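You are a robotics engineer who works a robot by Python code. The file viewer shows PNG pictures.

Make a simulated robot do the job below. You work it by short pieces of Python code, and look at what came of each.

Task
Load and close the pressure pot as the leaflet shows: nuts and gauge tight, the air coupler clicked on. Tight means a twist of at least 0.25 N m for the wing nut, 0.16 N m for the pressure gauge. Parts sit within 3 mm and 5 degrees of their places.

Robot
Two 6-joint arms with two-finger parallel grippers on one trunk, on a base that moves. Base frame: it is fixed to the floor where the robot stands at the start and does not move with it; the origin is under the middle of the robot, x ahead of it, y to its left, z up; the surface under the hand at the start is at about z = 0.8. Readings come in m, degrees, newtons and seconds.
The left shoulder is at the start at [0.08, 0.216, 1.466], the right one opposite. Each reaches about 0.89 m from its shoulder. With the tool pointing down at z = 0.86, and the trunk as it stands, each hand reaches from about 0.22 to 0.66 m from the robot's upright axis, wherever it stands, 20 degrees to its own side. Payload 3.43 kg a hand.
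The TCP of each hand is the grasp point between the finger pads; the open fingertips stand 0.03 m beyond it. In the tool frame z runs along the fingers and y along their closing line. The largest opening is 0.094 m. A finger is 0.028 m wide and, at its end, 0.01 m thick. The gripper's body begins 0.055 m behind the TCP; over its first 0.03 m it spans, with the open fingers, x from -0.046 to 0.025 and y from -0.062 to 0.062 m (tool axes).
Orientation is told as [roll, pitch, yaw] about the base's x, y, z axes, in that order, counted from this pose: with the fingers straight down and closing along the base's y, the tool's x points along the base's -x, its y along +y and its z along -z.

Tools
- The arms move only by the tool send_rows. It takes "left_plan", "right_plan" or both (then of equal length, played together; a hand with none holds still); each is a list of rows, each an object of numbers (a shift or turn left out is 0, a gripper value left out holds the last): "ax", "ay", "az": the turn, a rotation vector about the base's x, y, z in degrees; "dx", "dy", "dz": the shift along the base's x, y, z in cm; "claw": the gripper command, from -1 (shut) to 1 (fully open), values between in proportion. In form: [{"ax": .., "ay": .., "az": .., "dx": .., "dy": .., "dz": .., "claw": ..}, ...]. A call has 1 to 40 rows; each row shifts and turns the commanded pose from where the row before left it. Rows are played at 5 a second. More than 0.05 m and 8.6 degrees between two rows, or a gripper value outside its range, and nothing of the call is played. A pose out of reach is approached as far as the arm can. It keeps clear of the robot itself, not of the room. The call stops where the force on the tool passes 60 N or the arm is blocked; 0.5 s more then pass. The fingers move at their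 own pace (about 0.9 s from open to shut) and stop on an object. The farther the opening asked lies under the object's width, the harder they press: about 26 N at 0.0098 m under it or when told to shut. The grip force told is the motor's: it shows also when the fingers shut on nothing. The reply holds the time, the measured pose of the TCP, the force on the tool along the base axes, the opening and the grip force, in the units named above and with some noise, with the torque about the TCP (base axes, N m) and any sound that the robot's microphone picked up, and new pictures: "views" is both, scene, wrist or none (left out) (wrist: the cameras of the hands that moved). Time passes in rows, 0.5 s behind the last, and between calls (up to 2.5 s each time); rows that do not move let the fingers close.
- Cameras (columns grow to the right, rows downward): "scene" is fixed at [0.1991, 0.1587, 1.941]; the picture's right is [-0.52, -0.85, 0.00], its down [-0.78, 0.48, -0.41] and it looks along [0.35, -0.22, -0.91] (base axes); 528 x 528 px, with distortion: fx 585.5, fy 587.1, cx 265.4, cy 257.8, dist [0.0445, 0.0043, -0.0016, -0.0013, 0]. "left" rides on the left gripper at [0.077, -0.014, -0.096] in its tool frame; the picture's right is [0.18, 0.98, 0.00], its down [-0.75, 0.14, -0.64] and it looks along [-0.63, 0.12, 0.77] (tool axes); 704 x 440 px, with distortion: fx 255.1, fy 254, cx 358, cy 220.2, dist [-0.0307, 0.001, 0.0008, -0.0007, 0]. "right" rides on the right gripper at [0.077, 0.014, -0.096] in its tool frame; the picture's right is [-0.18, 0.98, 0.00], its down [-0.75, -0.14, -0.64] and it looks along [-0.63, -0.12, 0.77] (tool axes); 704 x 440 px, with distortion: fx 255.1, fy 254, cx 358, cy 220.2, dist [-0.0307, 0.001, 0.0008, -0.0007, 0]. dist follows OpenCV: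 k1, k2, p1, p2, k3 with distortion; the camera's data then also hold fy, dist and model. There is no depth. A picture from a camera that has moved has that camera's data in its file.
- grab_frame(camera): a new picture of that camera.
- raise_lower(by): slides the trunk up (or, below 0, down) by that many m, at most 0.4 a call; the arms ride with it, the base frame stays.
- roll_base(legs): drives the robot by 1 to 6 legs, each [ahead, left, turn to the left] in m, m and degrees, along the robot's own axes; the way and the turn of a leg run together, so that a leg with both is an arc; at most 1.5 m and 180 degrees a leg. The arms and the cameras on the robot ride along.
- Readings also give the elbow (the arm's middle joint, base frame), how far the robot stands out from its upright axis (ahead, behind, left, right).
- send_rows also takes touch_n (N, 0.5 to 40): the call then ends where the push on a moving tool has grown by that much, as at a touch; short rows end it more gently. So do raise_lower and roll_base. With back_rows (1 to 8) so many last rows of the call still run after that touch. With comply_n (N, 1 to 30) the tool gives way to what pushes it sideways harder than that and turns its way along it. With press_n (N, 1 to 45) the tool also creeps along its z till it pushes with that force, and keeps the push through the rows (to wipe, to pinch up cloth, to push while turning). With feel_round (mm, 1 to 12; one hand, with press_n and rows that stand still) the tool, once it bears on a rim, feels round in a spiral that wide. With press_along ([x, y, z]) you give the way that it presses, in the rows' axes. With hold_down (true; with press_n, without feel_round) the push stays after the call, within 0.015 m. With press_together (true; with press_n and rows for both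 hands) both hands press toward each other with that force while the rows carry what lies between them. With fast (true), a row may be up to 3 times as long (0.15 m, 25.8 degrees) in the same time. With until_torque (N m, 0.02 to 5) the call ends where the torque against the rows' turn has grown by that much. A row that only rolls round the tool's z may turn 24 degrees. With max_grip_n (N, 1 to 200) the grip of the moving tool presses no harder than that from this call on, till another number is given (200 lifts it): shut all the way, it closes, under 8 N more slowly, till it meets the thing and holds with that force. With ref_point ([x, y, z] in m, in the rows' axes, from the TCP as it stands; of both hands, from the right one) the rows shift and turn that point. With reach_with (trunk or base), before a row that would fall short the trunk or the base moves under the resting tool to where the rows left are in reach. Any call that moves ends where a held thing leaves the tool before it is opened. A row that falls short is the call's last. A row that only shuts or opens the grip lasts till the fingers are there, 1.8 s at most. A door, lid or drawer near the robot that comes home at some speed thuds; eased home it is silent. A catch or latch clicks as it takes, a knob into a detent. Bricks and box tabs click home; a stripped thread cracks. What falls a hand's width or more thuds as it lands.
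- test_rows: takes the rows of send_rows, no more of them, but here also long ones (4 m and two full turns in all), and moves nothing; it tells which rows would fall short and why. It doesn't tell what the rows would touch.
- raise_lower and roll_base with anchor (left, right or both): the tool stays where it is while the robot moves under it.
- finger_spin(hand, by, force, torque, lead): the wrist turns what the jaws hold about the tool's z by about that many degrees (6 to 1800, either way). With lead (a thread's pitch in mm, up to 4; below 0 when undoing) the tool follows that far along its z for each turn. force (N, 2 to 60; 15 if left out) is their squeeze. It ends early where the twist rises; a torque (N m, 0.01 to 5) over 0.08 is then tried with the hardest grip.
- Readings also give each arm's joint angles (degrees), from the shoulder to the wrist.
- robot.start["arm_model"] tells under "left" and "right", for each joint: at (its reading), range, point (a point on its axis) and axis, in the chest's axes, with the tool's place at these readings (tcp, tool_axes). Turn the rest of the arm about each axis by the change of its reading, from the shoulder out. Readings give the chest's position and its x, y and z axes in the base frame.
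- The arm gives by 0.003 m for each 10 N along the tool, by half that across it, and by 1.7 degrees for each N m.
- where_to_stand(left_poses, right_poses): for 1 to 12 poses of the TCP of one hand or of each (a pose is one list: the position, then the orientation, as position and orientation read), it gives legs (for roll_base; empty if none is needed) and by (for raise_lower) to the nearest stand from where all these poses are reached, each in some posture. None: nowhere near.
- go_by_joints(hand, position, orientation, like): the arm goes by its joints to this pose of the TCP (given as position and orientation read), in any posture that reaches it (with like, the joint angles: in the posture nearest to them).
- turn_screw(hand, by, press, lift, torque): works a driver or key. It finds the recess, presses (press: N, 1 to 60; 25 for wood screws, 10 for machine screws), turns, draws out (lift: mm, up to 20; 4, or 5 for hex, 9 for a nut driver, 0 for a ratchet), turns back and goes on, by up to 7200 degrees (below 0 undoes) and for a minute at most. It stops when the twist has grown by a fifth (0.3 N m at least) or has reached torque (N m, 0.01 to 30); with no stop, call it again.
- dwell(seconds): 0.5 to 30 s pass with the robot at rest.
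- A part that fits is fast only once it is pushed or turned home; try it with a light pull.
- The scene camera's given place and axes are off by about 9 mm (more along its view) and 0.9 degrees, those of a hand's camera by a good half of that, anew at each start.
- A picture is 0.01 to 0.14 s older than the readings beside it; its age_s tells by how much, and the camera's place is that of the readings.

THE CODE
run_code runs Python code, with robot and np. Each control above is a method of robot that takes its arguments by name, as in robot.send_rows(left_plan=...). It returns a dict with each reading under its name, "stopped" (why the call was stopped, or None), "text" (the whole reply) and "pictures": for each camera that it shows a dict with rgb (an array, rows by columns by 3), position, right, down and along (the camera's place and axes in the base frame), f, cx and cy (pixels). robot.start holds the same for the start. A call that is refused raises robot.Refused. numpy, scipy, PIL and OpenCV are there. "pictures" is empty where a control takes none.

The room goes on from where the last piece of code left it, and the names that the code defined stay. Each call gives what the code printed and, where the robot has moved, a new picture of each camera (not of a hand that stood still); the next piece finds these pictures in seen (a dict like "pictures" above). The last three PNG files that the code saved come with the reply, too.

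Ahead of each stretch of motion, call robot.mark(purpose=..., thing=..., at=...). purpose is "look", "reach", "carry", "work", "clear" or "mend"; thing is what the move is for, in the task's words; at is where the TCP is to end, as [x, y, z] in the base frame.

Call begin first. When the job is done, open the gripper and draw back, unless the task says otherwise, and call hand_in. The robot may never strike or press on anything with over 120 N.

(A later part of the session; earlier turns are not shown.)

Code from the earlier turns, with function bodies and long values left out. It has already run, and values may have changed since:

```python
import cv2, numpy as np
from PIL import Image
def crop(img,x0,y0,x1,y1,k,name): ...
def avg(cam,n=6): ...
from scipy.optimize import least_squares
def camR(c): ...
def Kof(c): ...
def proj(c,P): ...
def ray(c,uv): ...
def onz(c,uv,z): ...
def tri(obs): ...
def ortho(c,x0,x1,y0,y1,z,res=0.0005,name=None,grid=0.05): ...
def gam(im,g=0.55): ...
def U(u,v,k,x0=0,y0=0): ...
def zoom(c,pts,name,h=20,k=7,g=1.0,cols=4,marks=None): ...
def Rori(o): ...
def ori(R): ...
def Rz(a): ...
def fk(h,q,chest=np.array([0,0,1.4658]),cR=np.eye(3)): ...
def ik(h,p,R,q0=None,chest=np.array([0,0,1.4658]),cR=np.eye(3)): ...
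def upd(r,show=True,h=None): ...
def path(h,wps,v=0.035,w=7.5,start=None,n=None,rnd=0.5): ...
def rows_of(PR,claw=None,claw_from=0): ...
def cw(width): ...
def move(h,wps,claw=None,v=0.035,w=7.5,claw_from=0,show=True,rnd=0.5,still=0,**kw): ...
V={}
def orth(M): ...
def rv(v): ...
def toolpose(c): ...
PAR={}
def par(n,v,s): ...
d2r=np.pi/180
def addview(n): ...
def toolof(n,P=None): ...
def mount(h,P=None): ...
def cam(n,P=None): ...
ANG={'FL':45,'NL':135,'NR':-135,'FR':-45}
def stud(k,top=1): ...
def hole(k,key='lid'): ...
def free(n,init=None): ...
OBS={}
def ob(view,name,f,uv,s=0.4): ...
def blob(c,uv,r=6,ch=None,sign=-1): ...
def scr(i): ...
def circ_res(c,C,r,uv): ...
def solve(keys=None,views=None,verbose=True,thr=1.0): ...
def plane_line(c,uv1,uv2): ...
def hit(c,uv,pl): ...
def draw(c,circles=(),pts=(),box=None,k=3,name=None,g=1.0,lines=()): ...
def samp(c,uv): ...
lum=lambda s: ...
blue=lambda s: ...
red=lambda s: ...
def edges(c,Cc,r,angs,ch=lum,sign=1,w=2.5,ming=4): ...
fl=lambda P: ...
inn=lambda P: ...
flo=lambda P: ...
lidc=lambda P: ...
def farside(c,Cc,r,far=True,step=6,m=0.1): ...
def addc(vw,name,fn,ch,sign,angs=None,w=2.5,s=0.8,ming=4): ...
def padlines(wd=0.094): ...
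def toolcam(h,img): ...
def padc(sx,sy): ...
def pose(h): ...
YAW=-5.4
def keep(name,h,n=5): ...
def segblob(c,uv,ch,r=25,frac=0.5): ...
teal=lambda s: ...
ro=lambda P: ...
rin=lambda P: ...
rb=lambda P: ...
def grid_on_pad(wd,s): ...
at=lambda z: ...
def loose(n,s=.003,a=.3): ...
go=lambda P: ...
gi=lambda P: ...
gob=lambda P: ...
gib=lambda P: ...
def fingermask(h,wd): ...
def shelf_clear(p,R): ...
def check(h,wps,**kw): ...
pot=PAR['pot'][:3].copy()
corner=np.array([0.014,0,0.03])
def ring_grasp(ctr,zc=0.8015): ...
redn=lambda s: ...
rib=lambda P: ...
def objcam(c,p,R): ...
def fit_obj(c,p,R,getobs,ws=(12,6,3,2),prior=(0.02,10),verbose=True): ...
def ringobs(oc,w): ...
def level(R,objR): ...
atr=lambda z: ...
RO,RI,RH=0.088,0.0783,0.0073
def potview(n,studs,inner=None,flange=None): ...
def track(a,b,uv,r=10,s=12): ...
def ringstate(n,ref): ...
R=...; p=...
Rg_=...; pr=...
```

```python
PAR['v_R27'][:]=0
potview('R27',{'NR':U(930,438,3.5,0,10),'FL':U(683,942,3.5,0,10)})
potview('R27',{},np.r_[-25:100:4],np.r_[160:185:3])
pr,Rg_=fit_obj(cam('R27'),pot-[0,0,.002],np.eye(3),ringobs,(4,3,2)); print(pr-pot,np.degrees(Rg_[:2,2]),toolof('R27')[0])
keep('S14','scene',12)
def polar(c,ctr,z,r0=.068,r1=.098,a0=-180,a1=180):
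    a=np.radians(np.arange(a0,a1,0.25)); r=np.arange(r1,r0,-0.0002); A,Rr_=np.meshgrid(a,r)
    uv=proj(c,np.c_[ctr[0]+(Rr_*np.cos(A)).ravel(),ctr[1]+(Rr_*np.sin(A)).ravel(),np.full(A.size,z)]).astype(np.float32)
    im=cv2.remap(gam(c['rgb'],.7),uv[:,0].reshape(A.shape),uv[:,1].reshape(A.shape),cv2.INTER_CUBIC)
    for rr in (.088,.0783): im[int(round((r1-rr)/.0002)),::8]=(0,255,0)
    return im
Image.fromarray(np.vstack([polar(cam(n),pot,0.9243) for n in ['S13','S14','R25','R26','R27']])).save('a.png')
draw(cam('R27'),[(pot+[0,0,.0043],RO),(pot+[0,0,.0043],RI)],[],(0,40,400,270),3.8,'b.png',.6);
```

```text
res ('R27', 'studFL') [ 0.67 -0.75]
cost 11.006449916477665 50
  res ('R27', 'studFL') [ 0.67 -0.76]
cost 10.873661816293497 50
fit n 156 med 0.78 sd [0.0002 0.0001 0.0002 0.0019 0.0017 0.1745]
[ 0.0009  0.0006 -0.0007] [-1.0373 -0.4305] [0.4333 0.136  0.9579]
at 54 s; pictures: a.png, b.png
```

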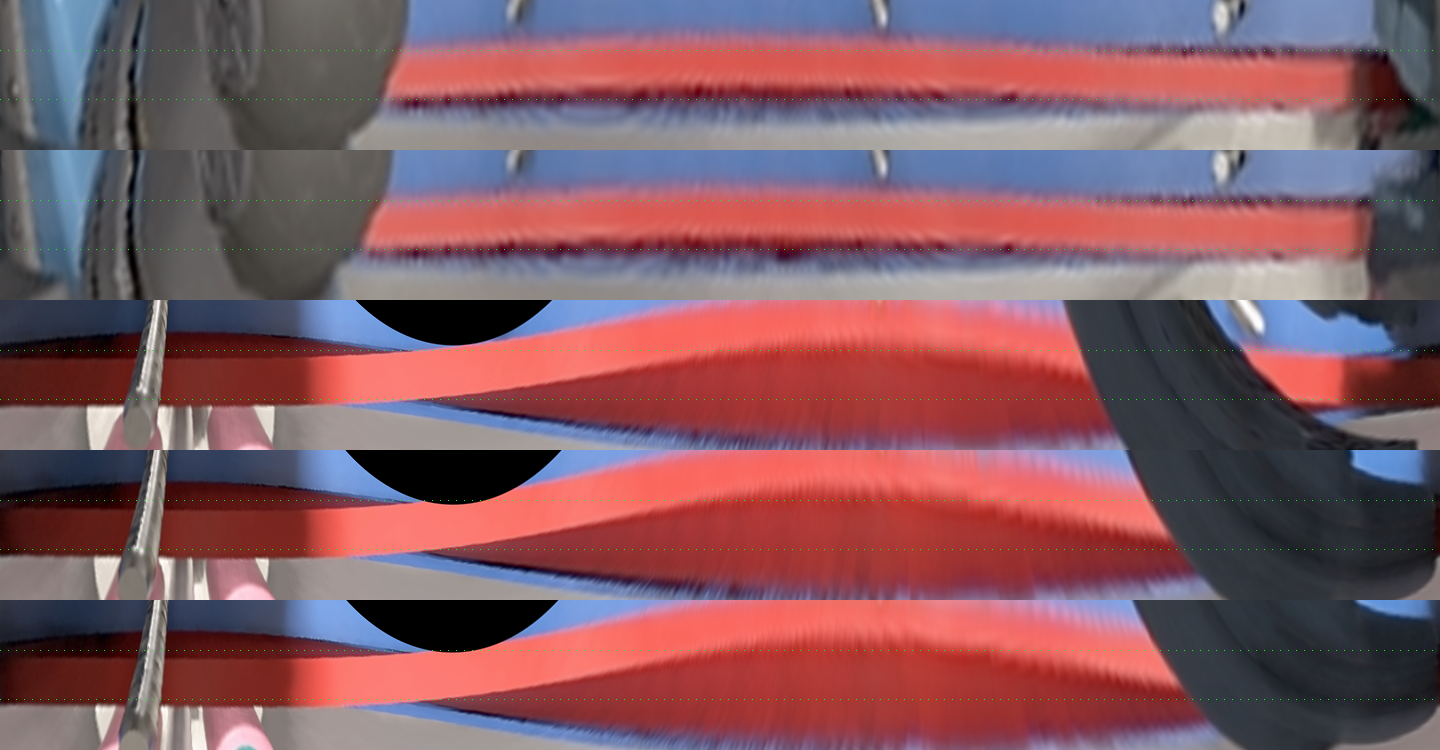

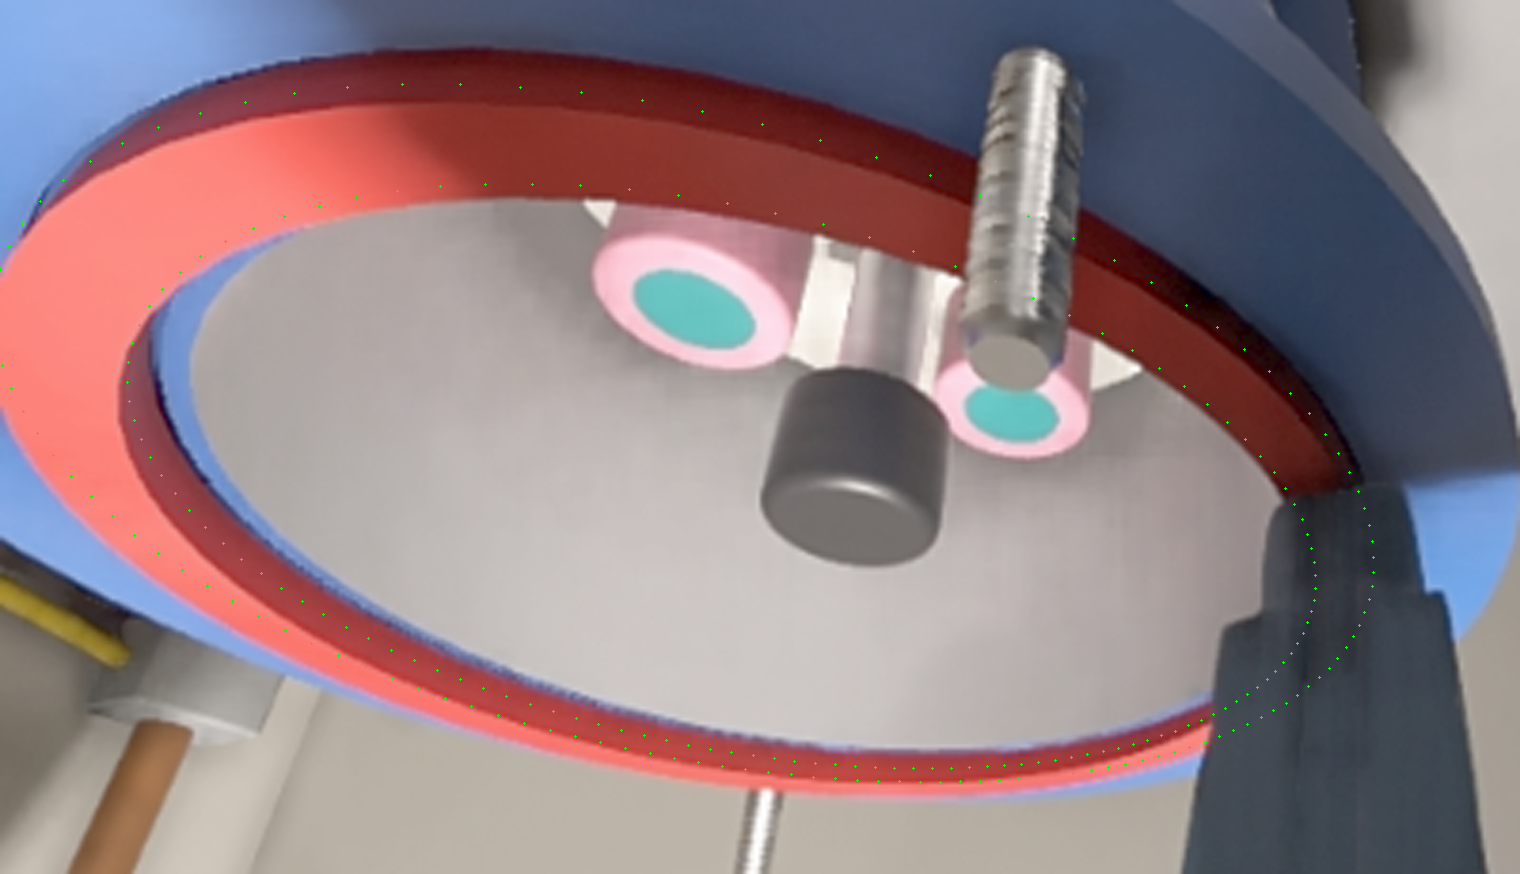

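```python
p,R=pose('right'); Rf=Rori([0,-25,90])
def onring(a,r,z): return np.array([pot[0]+r*np.cos(a*d2r),pot[1]+r*np.sin(a*d2r),z])-Rf@corner
robot.mark(purpose='work',thing='seal ring',at=onring(8,.084,.925).tolist())
wps=[(p+[0.002,0,0.014],None),(onring(8,.075,.940),Rf),(onring(8,.085,.934),Rf)]
check('right',wps)
move('right',wps,v=0.025,rnd=0.2,show=False)
upd(robot.send_rows(right_plan=[{'dx':0}]*4+[{'dx':-0.06,'dy':-0.03}]*4,press_n=18,press_along=[0,0,-1]),h='right')
keep('R28','right');keep('L14','left',8);keep('S15','scene',10)
p,R=toolof('R28');print(p+R@corner-pot)
draw(cam('R28'),[(pot+[0,0,.0043],RO),(pot+[0,0,.0043],RI)],[stud(k)(PAR) for k in ANG],(260,0,704,280),3.4,'a.png',.6);
crop(np.vstack([gam(V[n]['rgb'],.7)[175:255,270:420] for n in ['L13','L14']]),0,0,150,160,7,'b.png')
```

```text
shelf clearance 0.052 | every row is in reach
t: 58.1
right_position: [0.6004, 0.1483, 0.9619]
right_orientation: [0.0, -25.0, 90.2]
right_ft_force: [2.1, 1.2, 19.2]
right_wrist_torque: [0.04, -0.1, 0.06]
right_grip_width: 0.0
right_finger_force: 20.3
right_joint angles: [-28.0, 42.5, 0.0, 56.2, 22.0, -86.7, -61.2]
right joints allow a turn about the tool's z of: [230.0, -110.0]
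robot x, y, heading: [-0.001, 0.0031, -0.1]
chest position: [-0.0024, -0.0009, 1.3756]
[0.0818 0.0114 0.008 ]
at 58 s; pictures: scene, right, a.png, b.png
```

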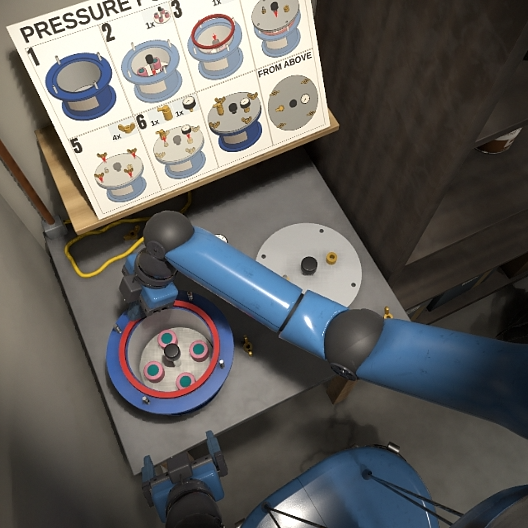

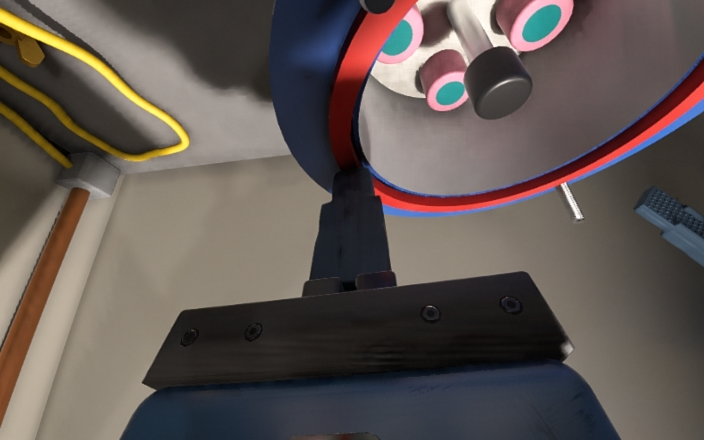

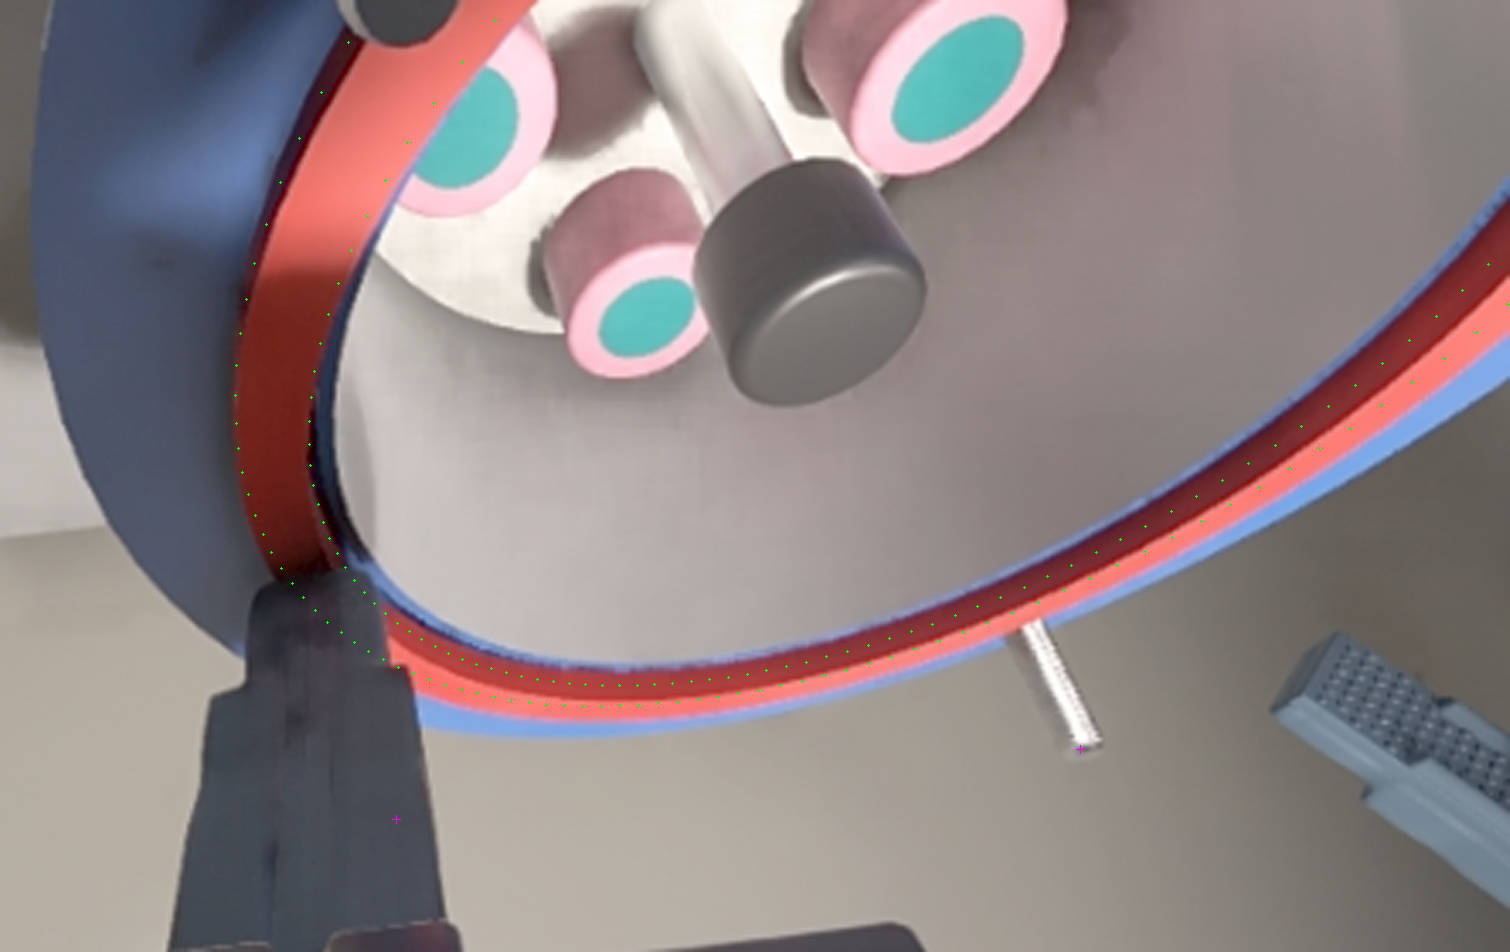

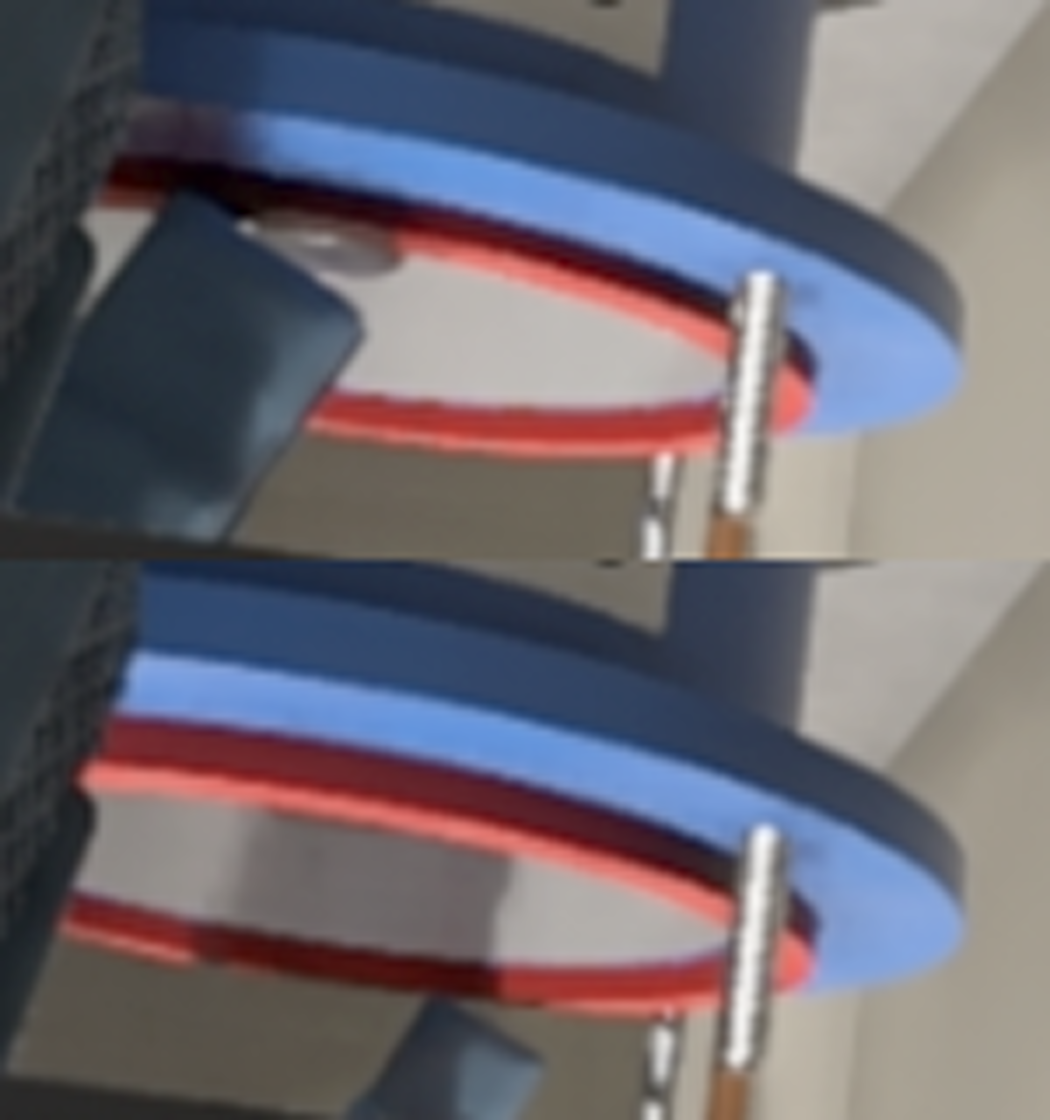

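```python
loose('R28',.0015,.2)
potview('R28',{'NL':U(1085,750,3.4,260,0),'FR':U(404,6,3.4,260,0)})
p,R=potview('R28',{},np.r_[-25:10:4,40:175:4],np.r_[-40:15:4,50:170:5]); print(PAR['v_R28'],p+R@corner-pot)
pr,Rg_=fit_obj(cam('R28'),pot-[0,0,.001],np.eye(3),ringobs,(4,3,2)); print(pr-pot,np.degrees(Rg_[:2,2]))
c=cam('S15')
for zt in (0.9243,0.927):
    T=np.r_[pot[:2],zt]; Q1=onz(c,edges(c,T,RO,np.r_[-100:-40:3,50:100:3],red,-1,2),zt);Q2=onz(c,edges(c,T,RI,np.r_[100:260:3],red,1,2),zt)
    r=least_squares(lambda x:np.r_[np.hypot(Q1[:,0]-x[0],Q1[:,1]-x[1])-RO,np.hypot(Q2[:,0]-x[0],Q2[:,1]-x[1])-.0779],pot[:2]); print(zt,r.x-pot[:2],r.fun.std())
Image.fromarray(np.vstack([polar(cam(n),pot,z) for n,z in [('S14',.927),('S15',.927),('R28',.927),('R28',.92),('R27',.92),('R16',.92)]])).save('a.png')
draw(cam('R28'),[go(PAR),gi(PAR)],[],(310,0,420,220),5,'b.png',.5);
```

```text
cost 1.8326101812811384 10
  cir ('R28', 'inner') 41 0.23 0.51
  cir ('R28', 'flange') 33 -0.43 0.46
cost 24.317339050321245 84
[ 0.0006 -0.001  -0.0006  0.005   0.0015 -0.0041] [0.0823 0.0106 0.0074]
fit n 119 med 0.42 sd [0.0001 0.0003 0.0002 0.0016 0.0024 0.1745]
[ 0.0008  0.0004 -0.0003] [ 0.324  -0.3866]
0.9243 [0.0017 0.0001] 0.0002666750197184504
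0.927 [0.0011 0.0001] 0.0003333716068765609
at 58 s; pictures: a.png, b.png
```

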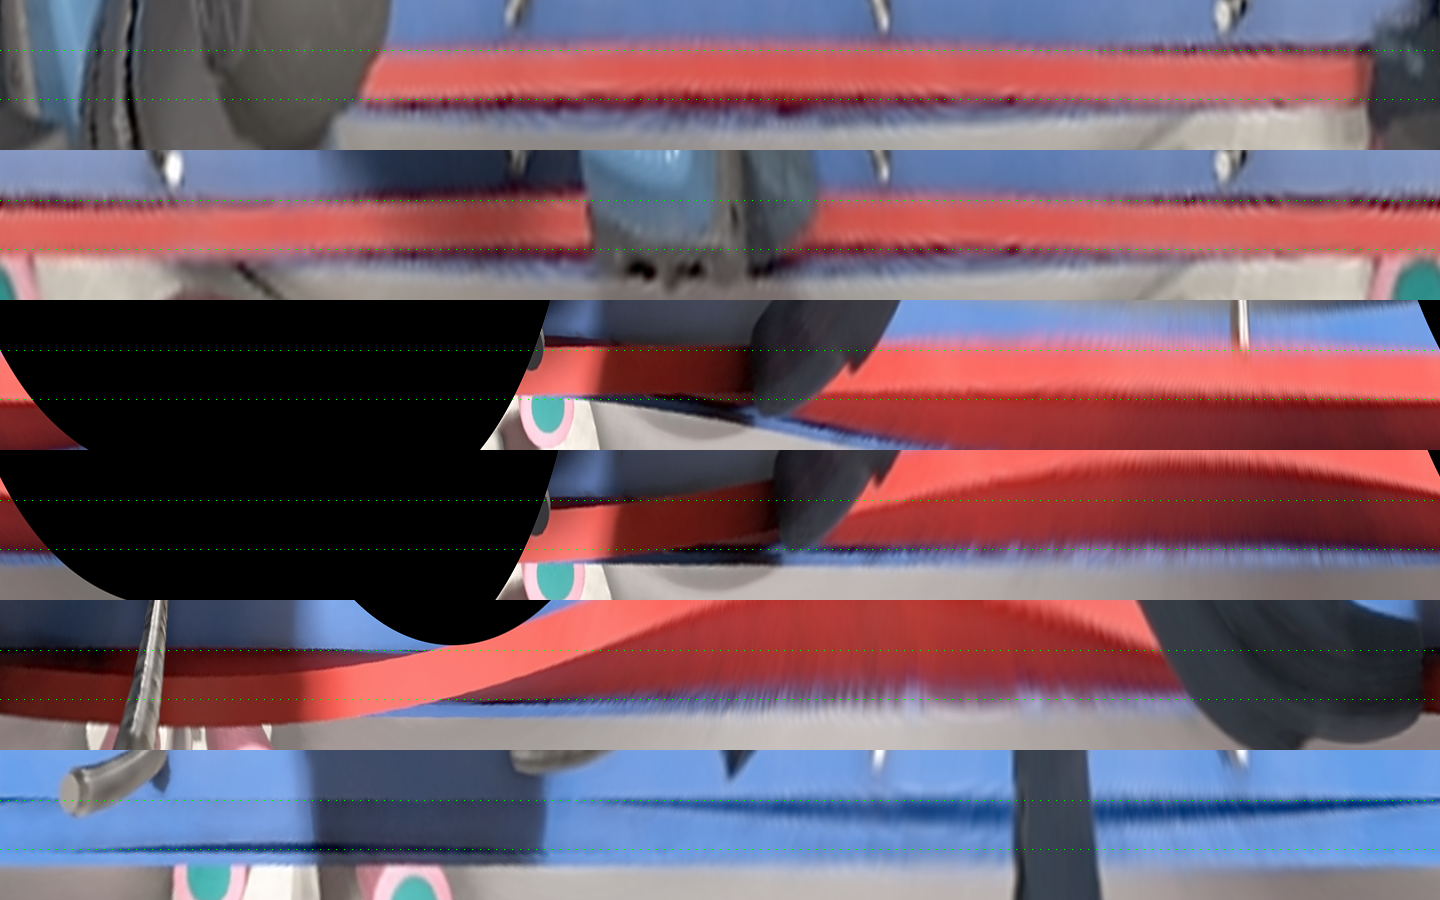

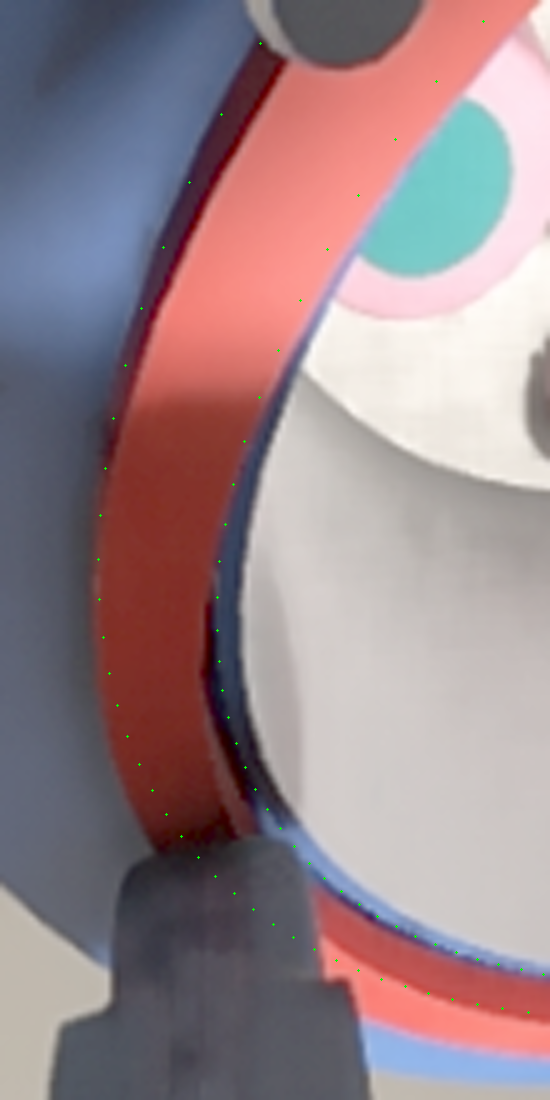

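```python
robot.mark(purpose='mend',thing='seal ring',at=onring(8,.098,.923).tolist())
upd(robot.send_rows(right_plan=[{'dz':0.6},{'dz':0.5,'dx':0.3},{'dx':1.1,'dy':0.1},{'dx':0.7,'dy':0.1}]),h='right')
keep('R29','right',3);p,R=toolof('R29');print(p+R@corner-pot)
rows=rows_of(path('right',[(onring(8,.1035,.923),Rf)],start=(p,R),n=2))+[{'dx':-0.15,'dy':-0.03}]*2+[{'dx':-0.08,'dy':-0.015}]*6
upd(robot.send_rows(right_plan=rows,touch_n=3),h='right')
keep('R30','right');keep('L15','left',8);keep('S16','scene',10)
p,R=toolof('R30');print(p+R@corner-pot)
draw(cam('R30'),[(pot+[0,0,.0043],RO),(pot+[0,0,.0043],RI)],[stud(k)(PAR) for k in ANG],(260,0,704,280),3.4,'a.png',.6);
crop(np.vstack([gam(V[n]['rgb'],.7)[175:255,270:420] for n in ['L14','L15']]),0,0,150,160,7,'b.png')
```

```text
t: 59.3
right_position: [0.6192, 0.1496, 0.9609]
right_orientation: [0.6, -24.7, 89.9]
right_ft_force: [-0.4, 0.2, -0.2]
right_wrist_torque: [0.0, 0.01, 0.0]
right_grip_width: 0.0
right_finger_force: 20.1
right_joint angles: [-27.2, 46.8, 0.0, 48.5, 22.3, -84.4, -62.9]
right joints allow a turn about the tool's z of: [230.0, -110.0]
robot x, y, heading: [-0.0011, 0.003, -0.1]
chest position: [-0.0004, -0.0003, 1.3768]
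[0.1002 0.0117 0.0083]
t: 61.5
right_position: [0.6152, 0.1495, 0.9558]
right_orientation: [-0.2, -24.9, 89.7]
right_ft_force: [0.3, -0.1, -0.3]
right_wrist_torque: [0.0, -0.03, 0.0]
right_grip_width: 0.0
right_finger_force: 20.6
right_joint angles: [-27.6, 45.0, 0.0, 51.0, 21.9, -84.0, -62.1]
right joints allow a turn about the tool's z of: [230.0, -110.0]
robot x, y, heading: [-0.0011, 0.003, -0.1]
chest position: [-0.0004, -0.0003, 1.3768]
[0.096  0.0127 0.0036]
at 62 s; pictures: scene, right, a.png, b.png
```

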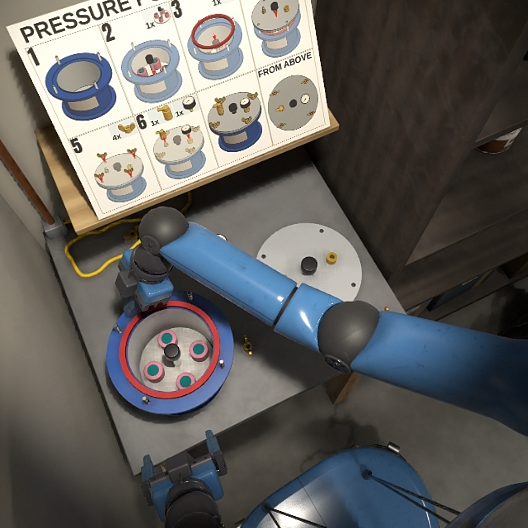

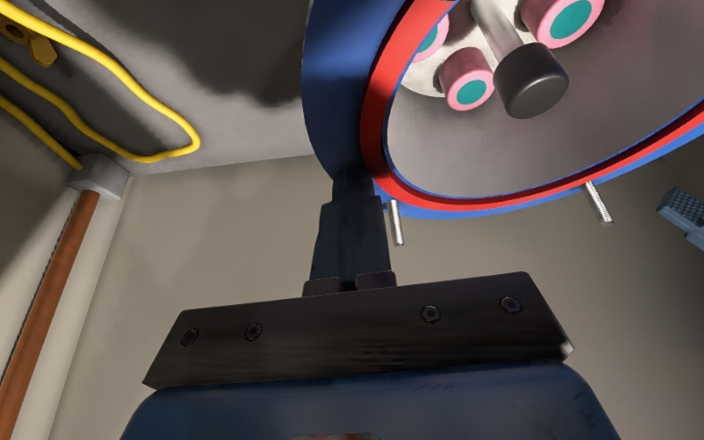

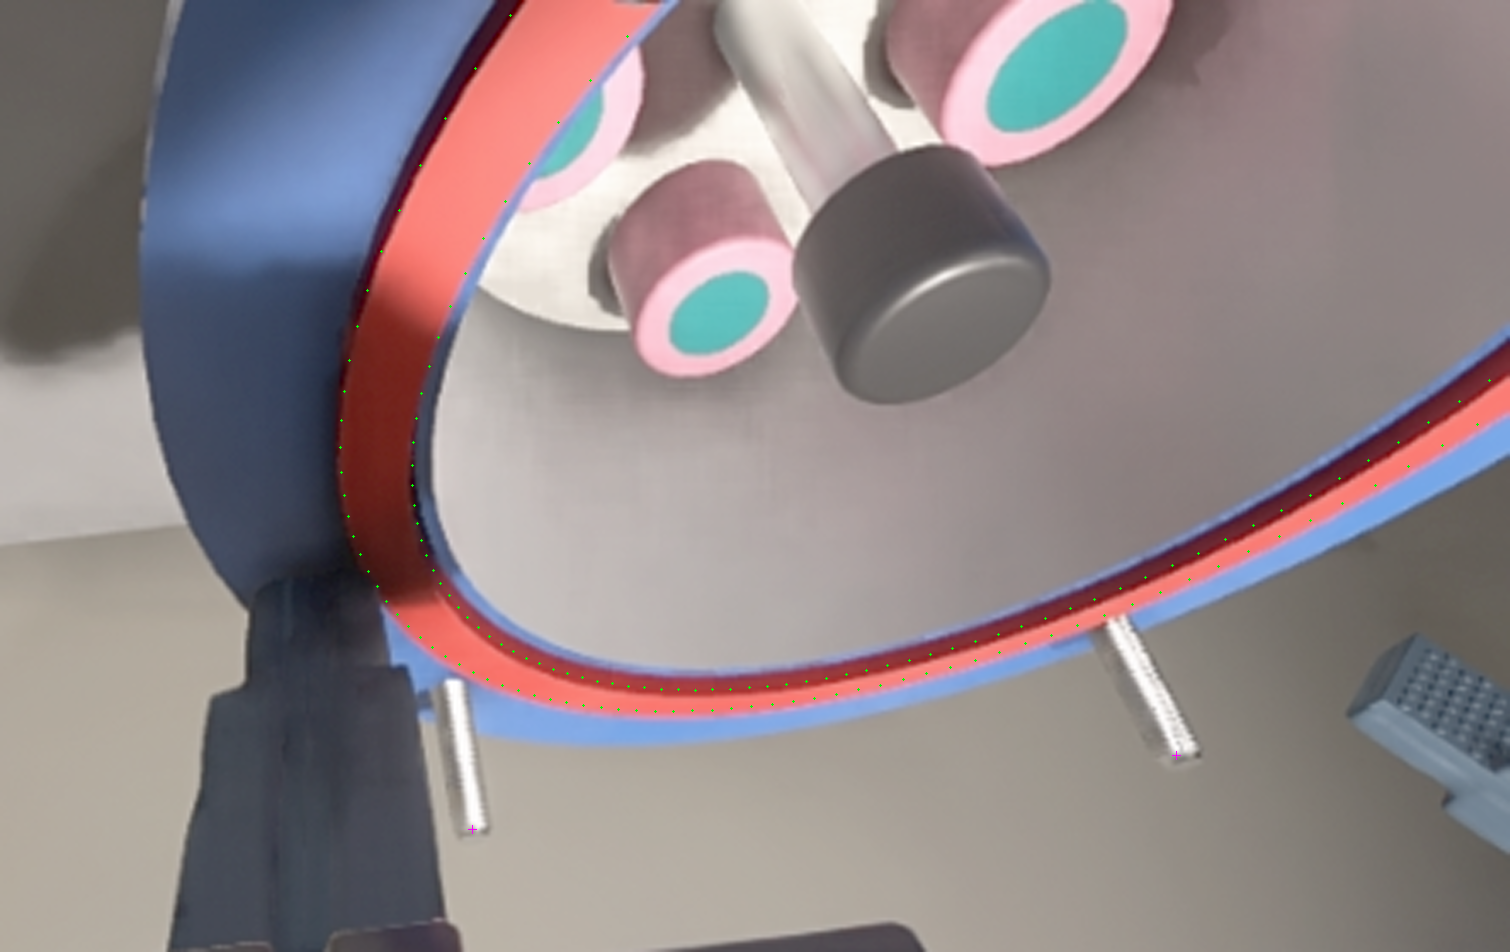

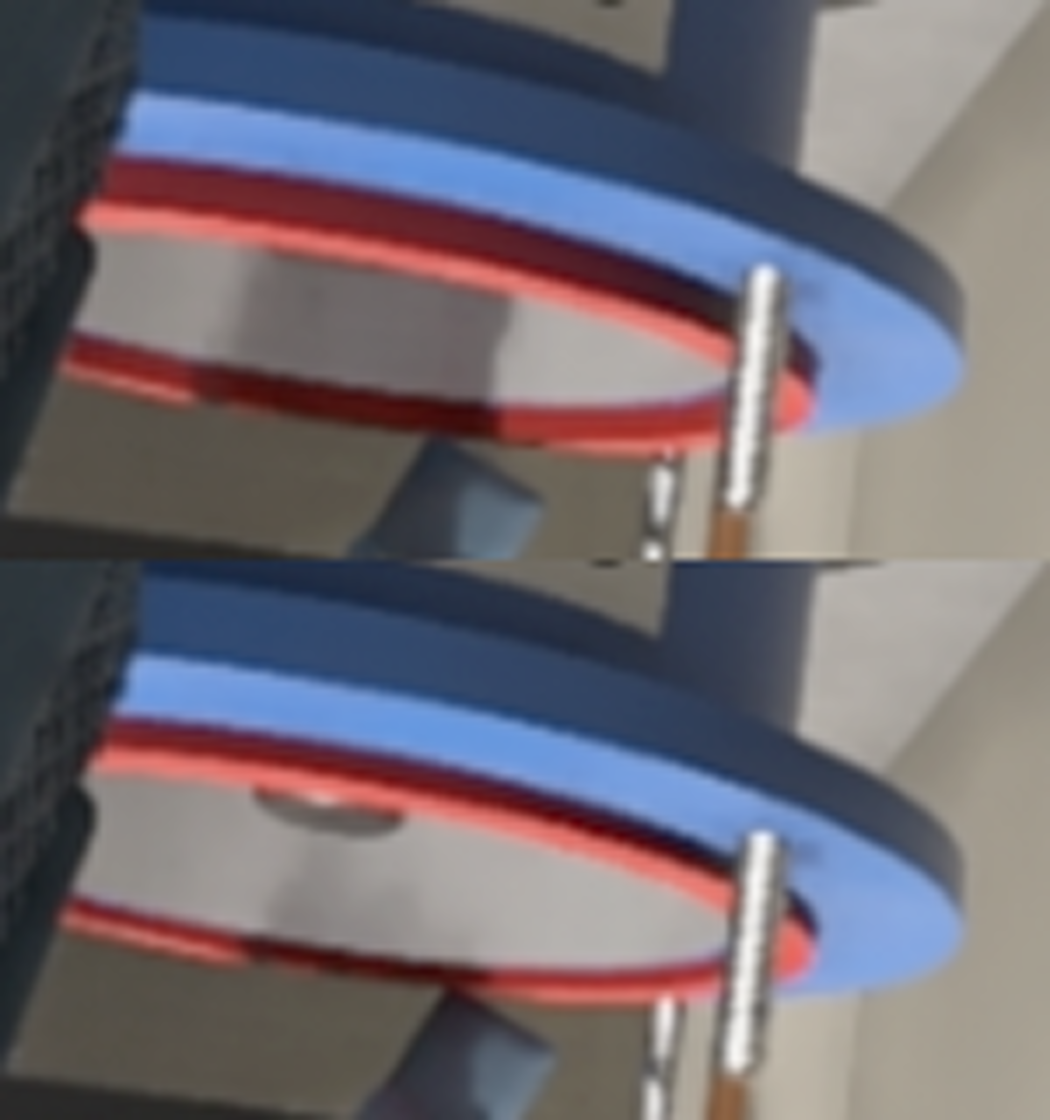

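```python
loose('R30',.001,.2)
potview('R30',{'NL':U(1181,759,3.4,260,0),'FL':U(474,832,3.4,260,0)},np.r_[-25:175:4],np.r_[-40:0:4,50:170:5])
pr,Rg_=fit_obj(cam('R30'),pot-[0,0,.003],np.eye(3),lambda oc,w:ringobs(oc,w)[:2],(3,2)); print('ring',pr-pot,np.degrees(Rg_[:2,2]))
lid=PAR['lid'][:3].copy()
C={n:cam(n) for n in ['S0','R0','R1','L1','L2']}
print('knob top',tri([(C['S0'],U(547,620,5,200,140)),(C['R0'],U(402,569,2.8,280,30)),(C['R1'],U(789,270,2)),(C['L1'],U(84,186,2))]))
print('nipple top',tri([(C['S0'],U(426,684,5,200,140)),(C['R1'],U(890,246,2)),(C['L1'],U(187,197,2)),(C['L2'],U(504,349,3.4,30,0))]))
draw(C['R1'],[(np.r_[lid[:2],.846],.017),(np.r_[lid[:2],.826],.017)],[],(320,90,470,160),8,'a.png',.7)
robot.mark(purpose='reach',thing='lid',at=[lid[0],lid[1],0.844])
upd(robot.raise_lower(by=0.09),False)
Rl=Rori([0,0,YAW])
wps=[([0.575,-0.05,1.02],[0,-8,25]),(np.r_[lid[:2],0.95],Rl),(np.r_[lid[:2],0.90],Rl)]
check('right',wps)
move('right',wps,claw=cw(0.056),v=0.04,w=8)
keep('R31','right');keep('S17','scene',10);keep('L16','left',8)
```

```text
cost 9.348579243902993 89
fit n 64 med 0.12 sd [0.0001 0.0007 0.0004 0.0025 0.0027 0.1745]
ring [ 0.0003 -0.0001 -0.0022] [-0.1444 -0.0164]
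knob top (array([ 0.5531, -0.1887,  0.8438]), array([0.0005, 0.0008, 0.0004, 0.0013]))
nipple top (array([ 0.5587, -0.1335,  0.8345]), array([0.0006, 0.0004, 0.0005, 0.0007]))
shelf clearance 0.0417 | every row is in reach
t: 66.6
right_position: [0.5542, -0.1883, 0.9012]
right_orientation: [0.4, 0.2, -5.3]
right_ft_force: [-0.3, 0.1, -0.1]
right_wrist_torque: [-0.01, 0.01, 0.01]
right_grip_width: 0.0565
right_finger_force: 0.0
right_joint angles: [-3.2, 19.6, 0.0, 71.5, 0.3, -91.3, 8.5]
right joints allow a turn about the tool's z of: [160.0, -180.0]
robot x, y, heading: [-0.0011, 0.003, -0.1]
chest position: [0.0006, -0.0016, 1.4656]
at 67 s; pictures: scene, right, left, a.png
```

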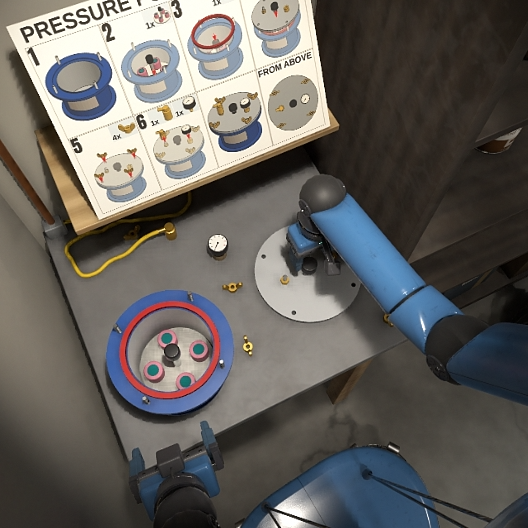

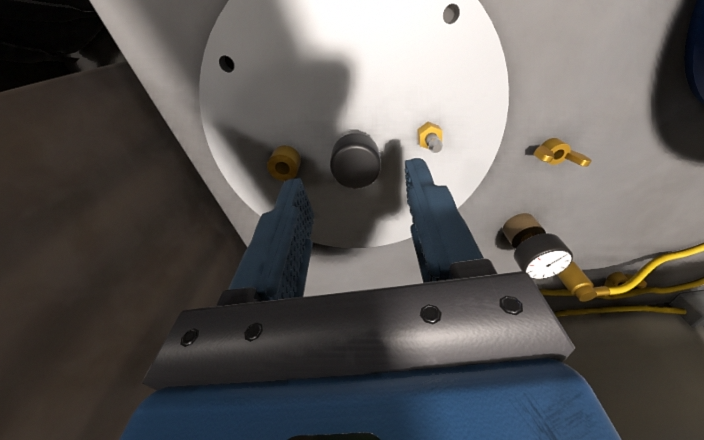

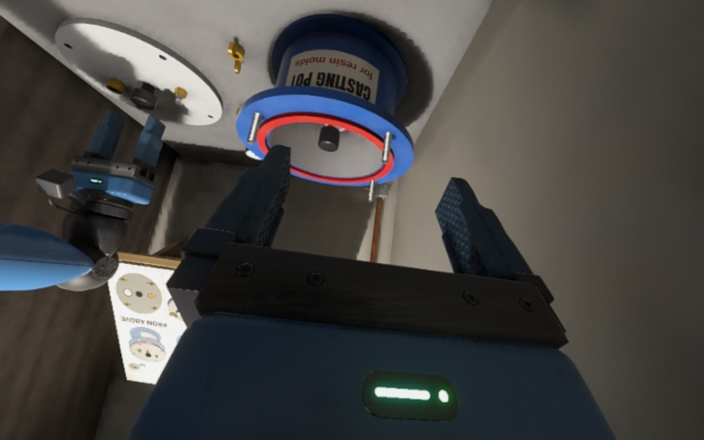

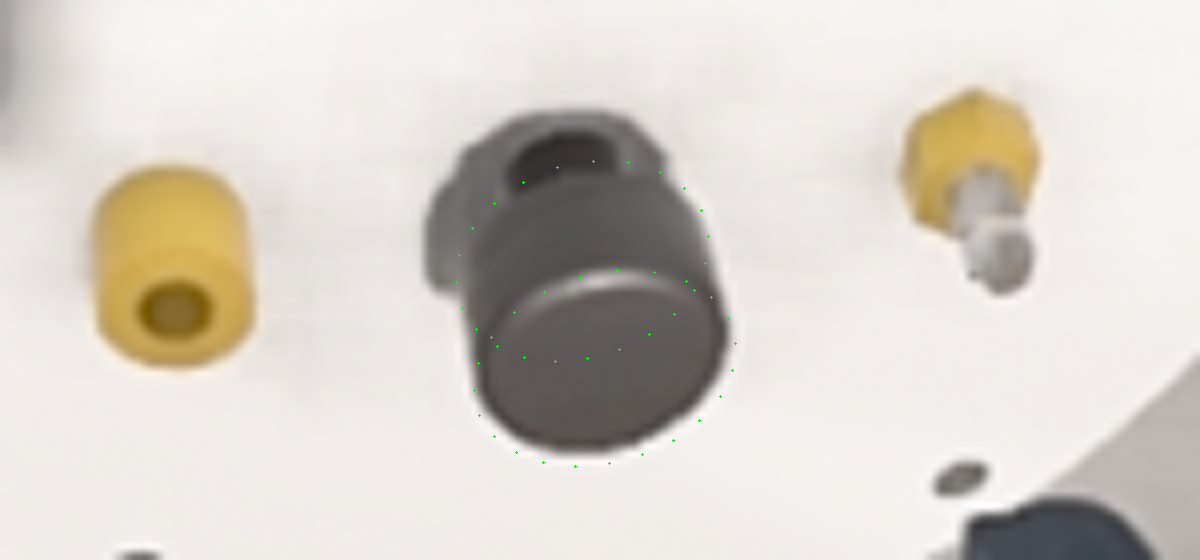

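```python
fingermask('right',.0565)
def holecirc(k,key='lid'): return lambda P:(hole(k,key)(P),P['rh'][0])
par('rh',0.0046,.001)
addc('R31','lid',lidc,lum,-1,ming=10)
for k in ['NL','NR']: addc('R31','hc'+k,holecirc(k),lum,1,np.arange(0,360,24),w=2.5,s=1.0,ming=3)
ob('R31','port',free('port'),blob(V['R31'],proj(cam('R31'),PAR['port'])[0],10),0.5)
ob('R31','gauge',free('gauge'),blob(V['R31'],proj(cam('R31'),PAR['gauge'])[0],4),0.7)
sd=solve(thr=1.5)
for k in ['m_right','pot','lid','rh','rs','v_R31']: print(k,PAR[k],sd[k])
lid=PAR['lid'][:3].copy(); pot=PAR['pot'][:3].copy()
rows=rows_of(path('right',[(np.r_[lid[:2],0.8435],Rl)],v=0.018,start=toolof('R31')))
upd(robot.send_rows(right_plan=rows+[{'claw':-1},{'dx':0}]),h='right')
keep('R32','right')
robot.mark(purpose='carry',thing='lid',at=[pot[0],pot[1],0.968])
upd(robot.send_rows(right_plan=[{'dz':0.2},{'dz':0.4},{'dz':0.6},{'dz':0.6},{'dz':0.3}]),h='right')
keep('R33','right')
crop(np.vstack([gam(V[n]['rgb'],.8)[0:300,80:630] for n in ['R32','R33']]),0,0,550,600,2.2,'a.png')
```

```text
res ('L2', 'studNL') [-0.12  1.58]
  res ('R13', 'studNL') [-0.89  1.26]
  res ('R16', 'studNL') [-0.42  1.45]
  cir ('R21', 'flange') 13 -0.05 0.95
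cost 154.21444942260595 1909
m_right [ 0.0036  0.0009  0.0013 -0.0083 -0.0085 -0.0038] [0.0003 0.0002 0.0005 0.0007 0.0007 0.0009]
pot [ 0.5189  0.1365  0.9198 -0.0947] [0.0003 0.0003 0.0005 0.0012]
lid [ 0.5538 -0.1883  0.8099 -0.0927] [0.0003 0.0003 0.0005 0.0011]
rh [0.0047] [0.0001]
rs [0.0982] [0.0001]
v_R31 [-0.0002  0.0003 -0.0004  0.0004  0.0008 -0.0004] [0.0003 0.0003 0.0003 0.0015 0.0015 0.0013]
t: 68.8
right_position: [0.5536, -0.1881, 0.8425]
right_orientation: [0.0, -0.2, -5.3]
right_ft_force: [-0.7, 0.8, 1.1]
right_mean force: [-0.37, -0.36, 1.52]
right_wrist_torque: [-0.01, 0.01, 0.0]
right_grip_width: 0.0336
right_finger_force: 26.3
right_joint angles: [-3.4, 21.5, 0.0, 58.1, 0.0, -79.5, 8.6]
right joints allow a turn about the tool's z of: [160.0, -180.0]
robot x, y, heading: [-0.0011, 0.003, -0.1]
chest position: [0.0004, -0.0018, 1.4656]
t: 70.9
right_position: [0.553, -0.1884, 0.8644]
right_orientation: [0.0, -0.2, -5.3]
right_ft_force: [0.4, -0.1, -12.2]
right_wrist_torque: [0.02, 0.04, 0.01]
right_grip_width: 0.0336
right_finger_force: 26.4
right_joint angles: [-3.4, 20.2, 0.0, 64.2, 0.0, -84.2, 8.7]
right joints allow a turn about the tool's z of: [160.0, -180.0]
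robot x, y, heading: [-0.0011, 0.003, -0.1]
chest position: [0.0028, 0.0, 1.4654]
at 71 s; pictures: scene, right, a.png
```

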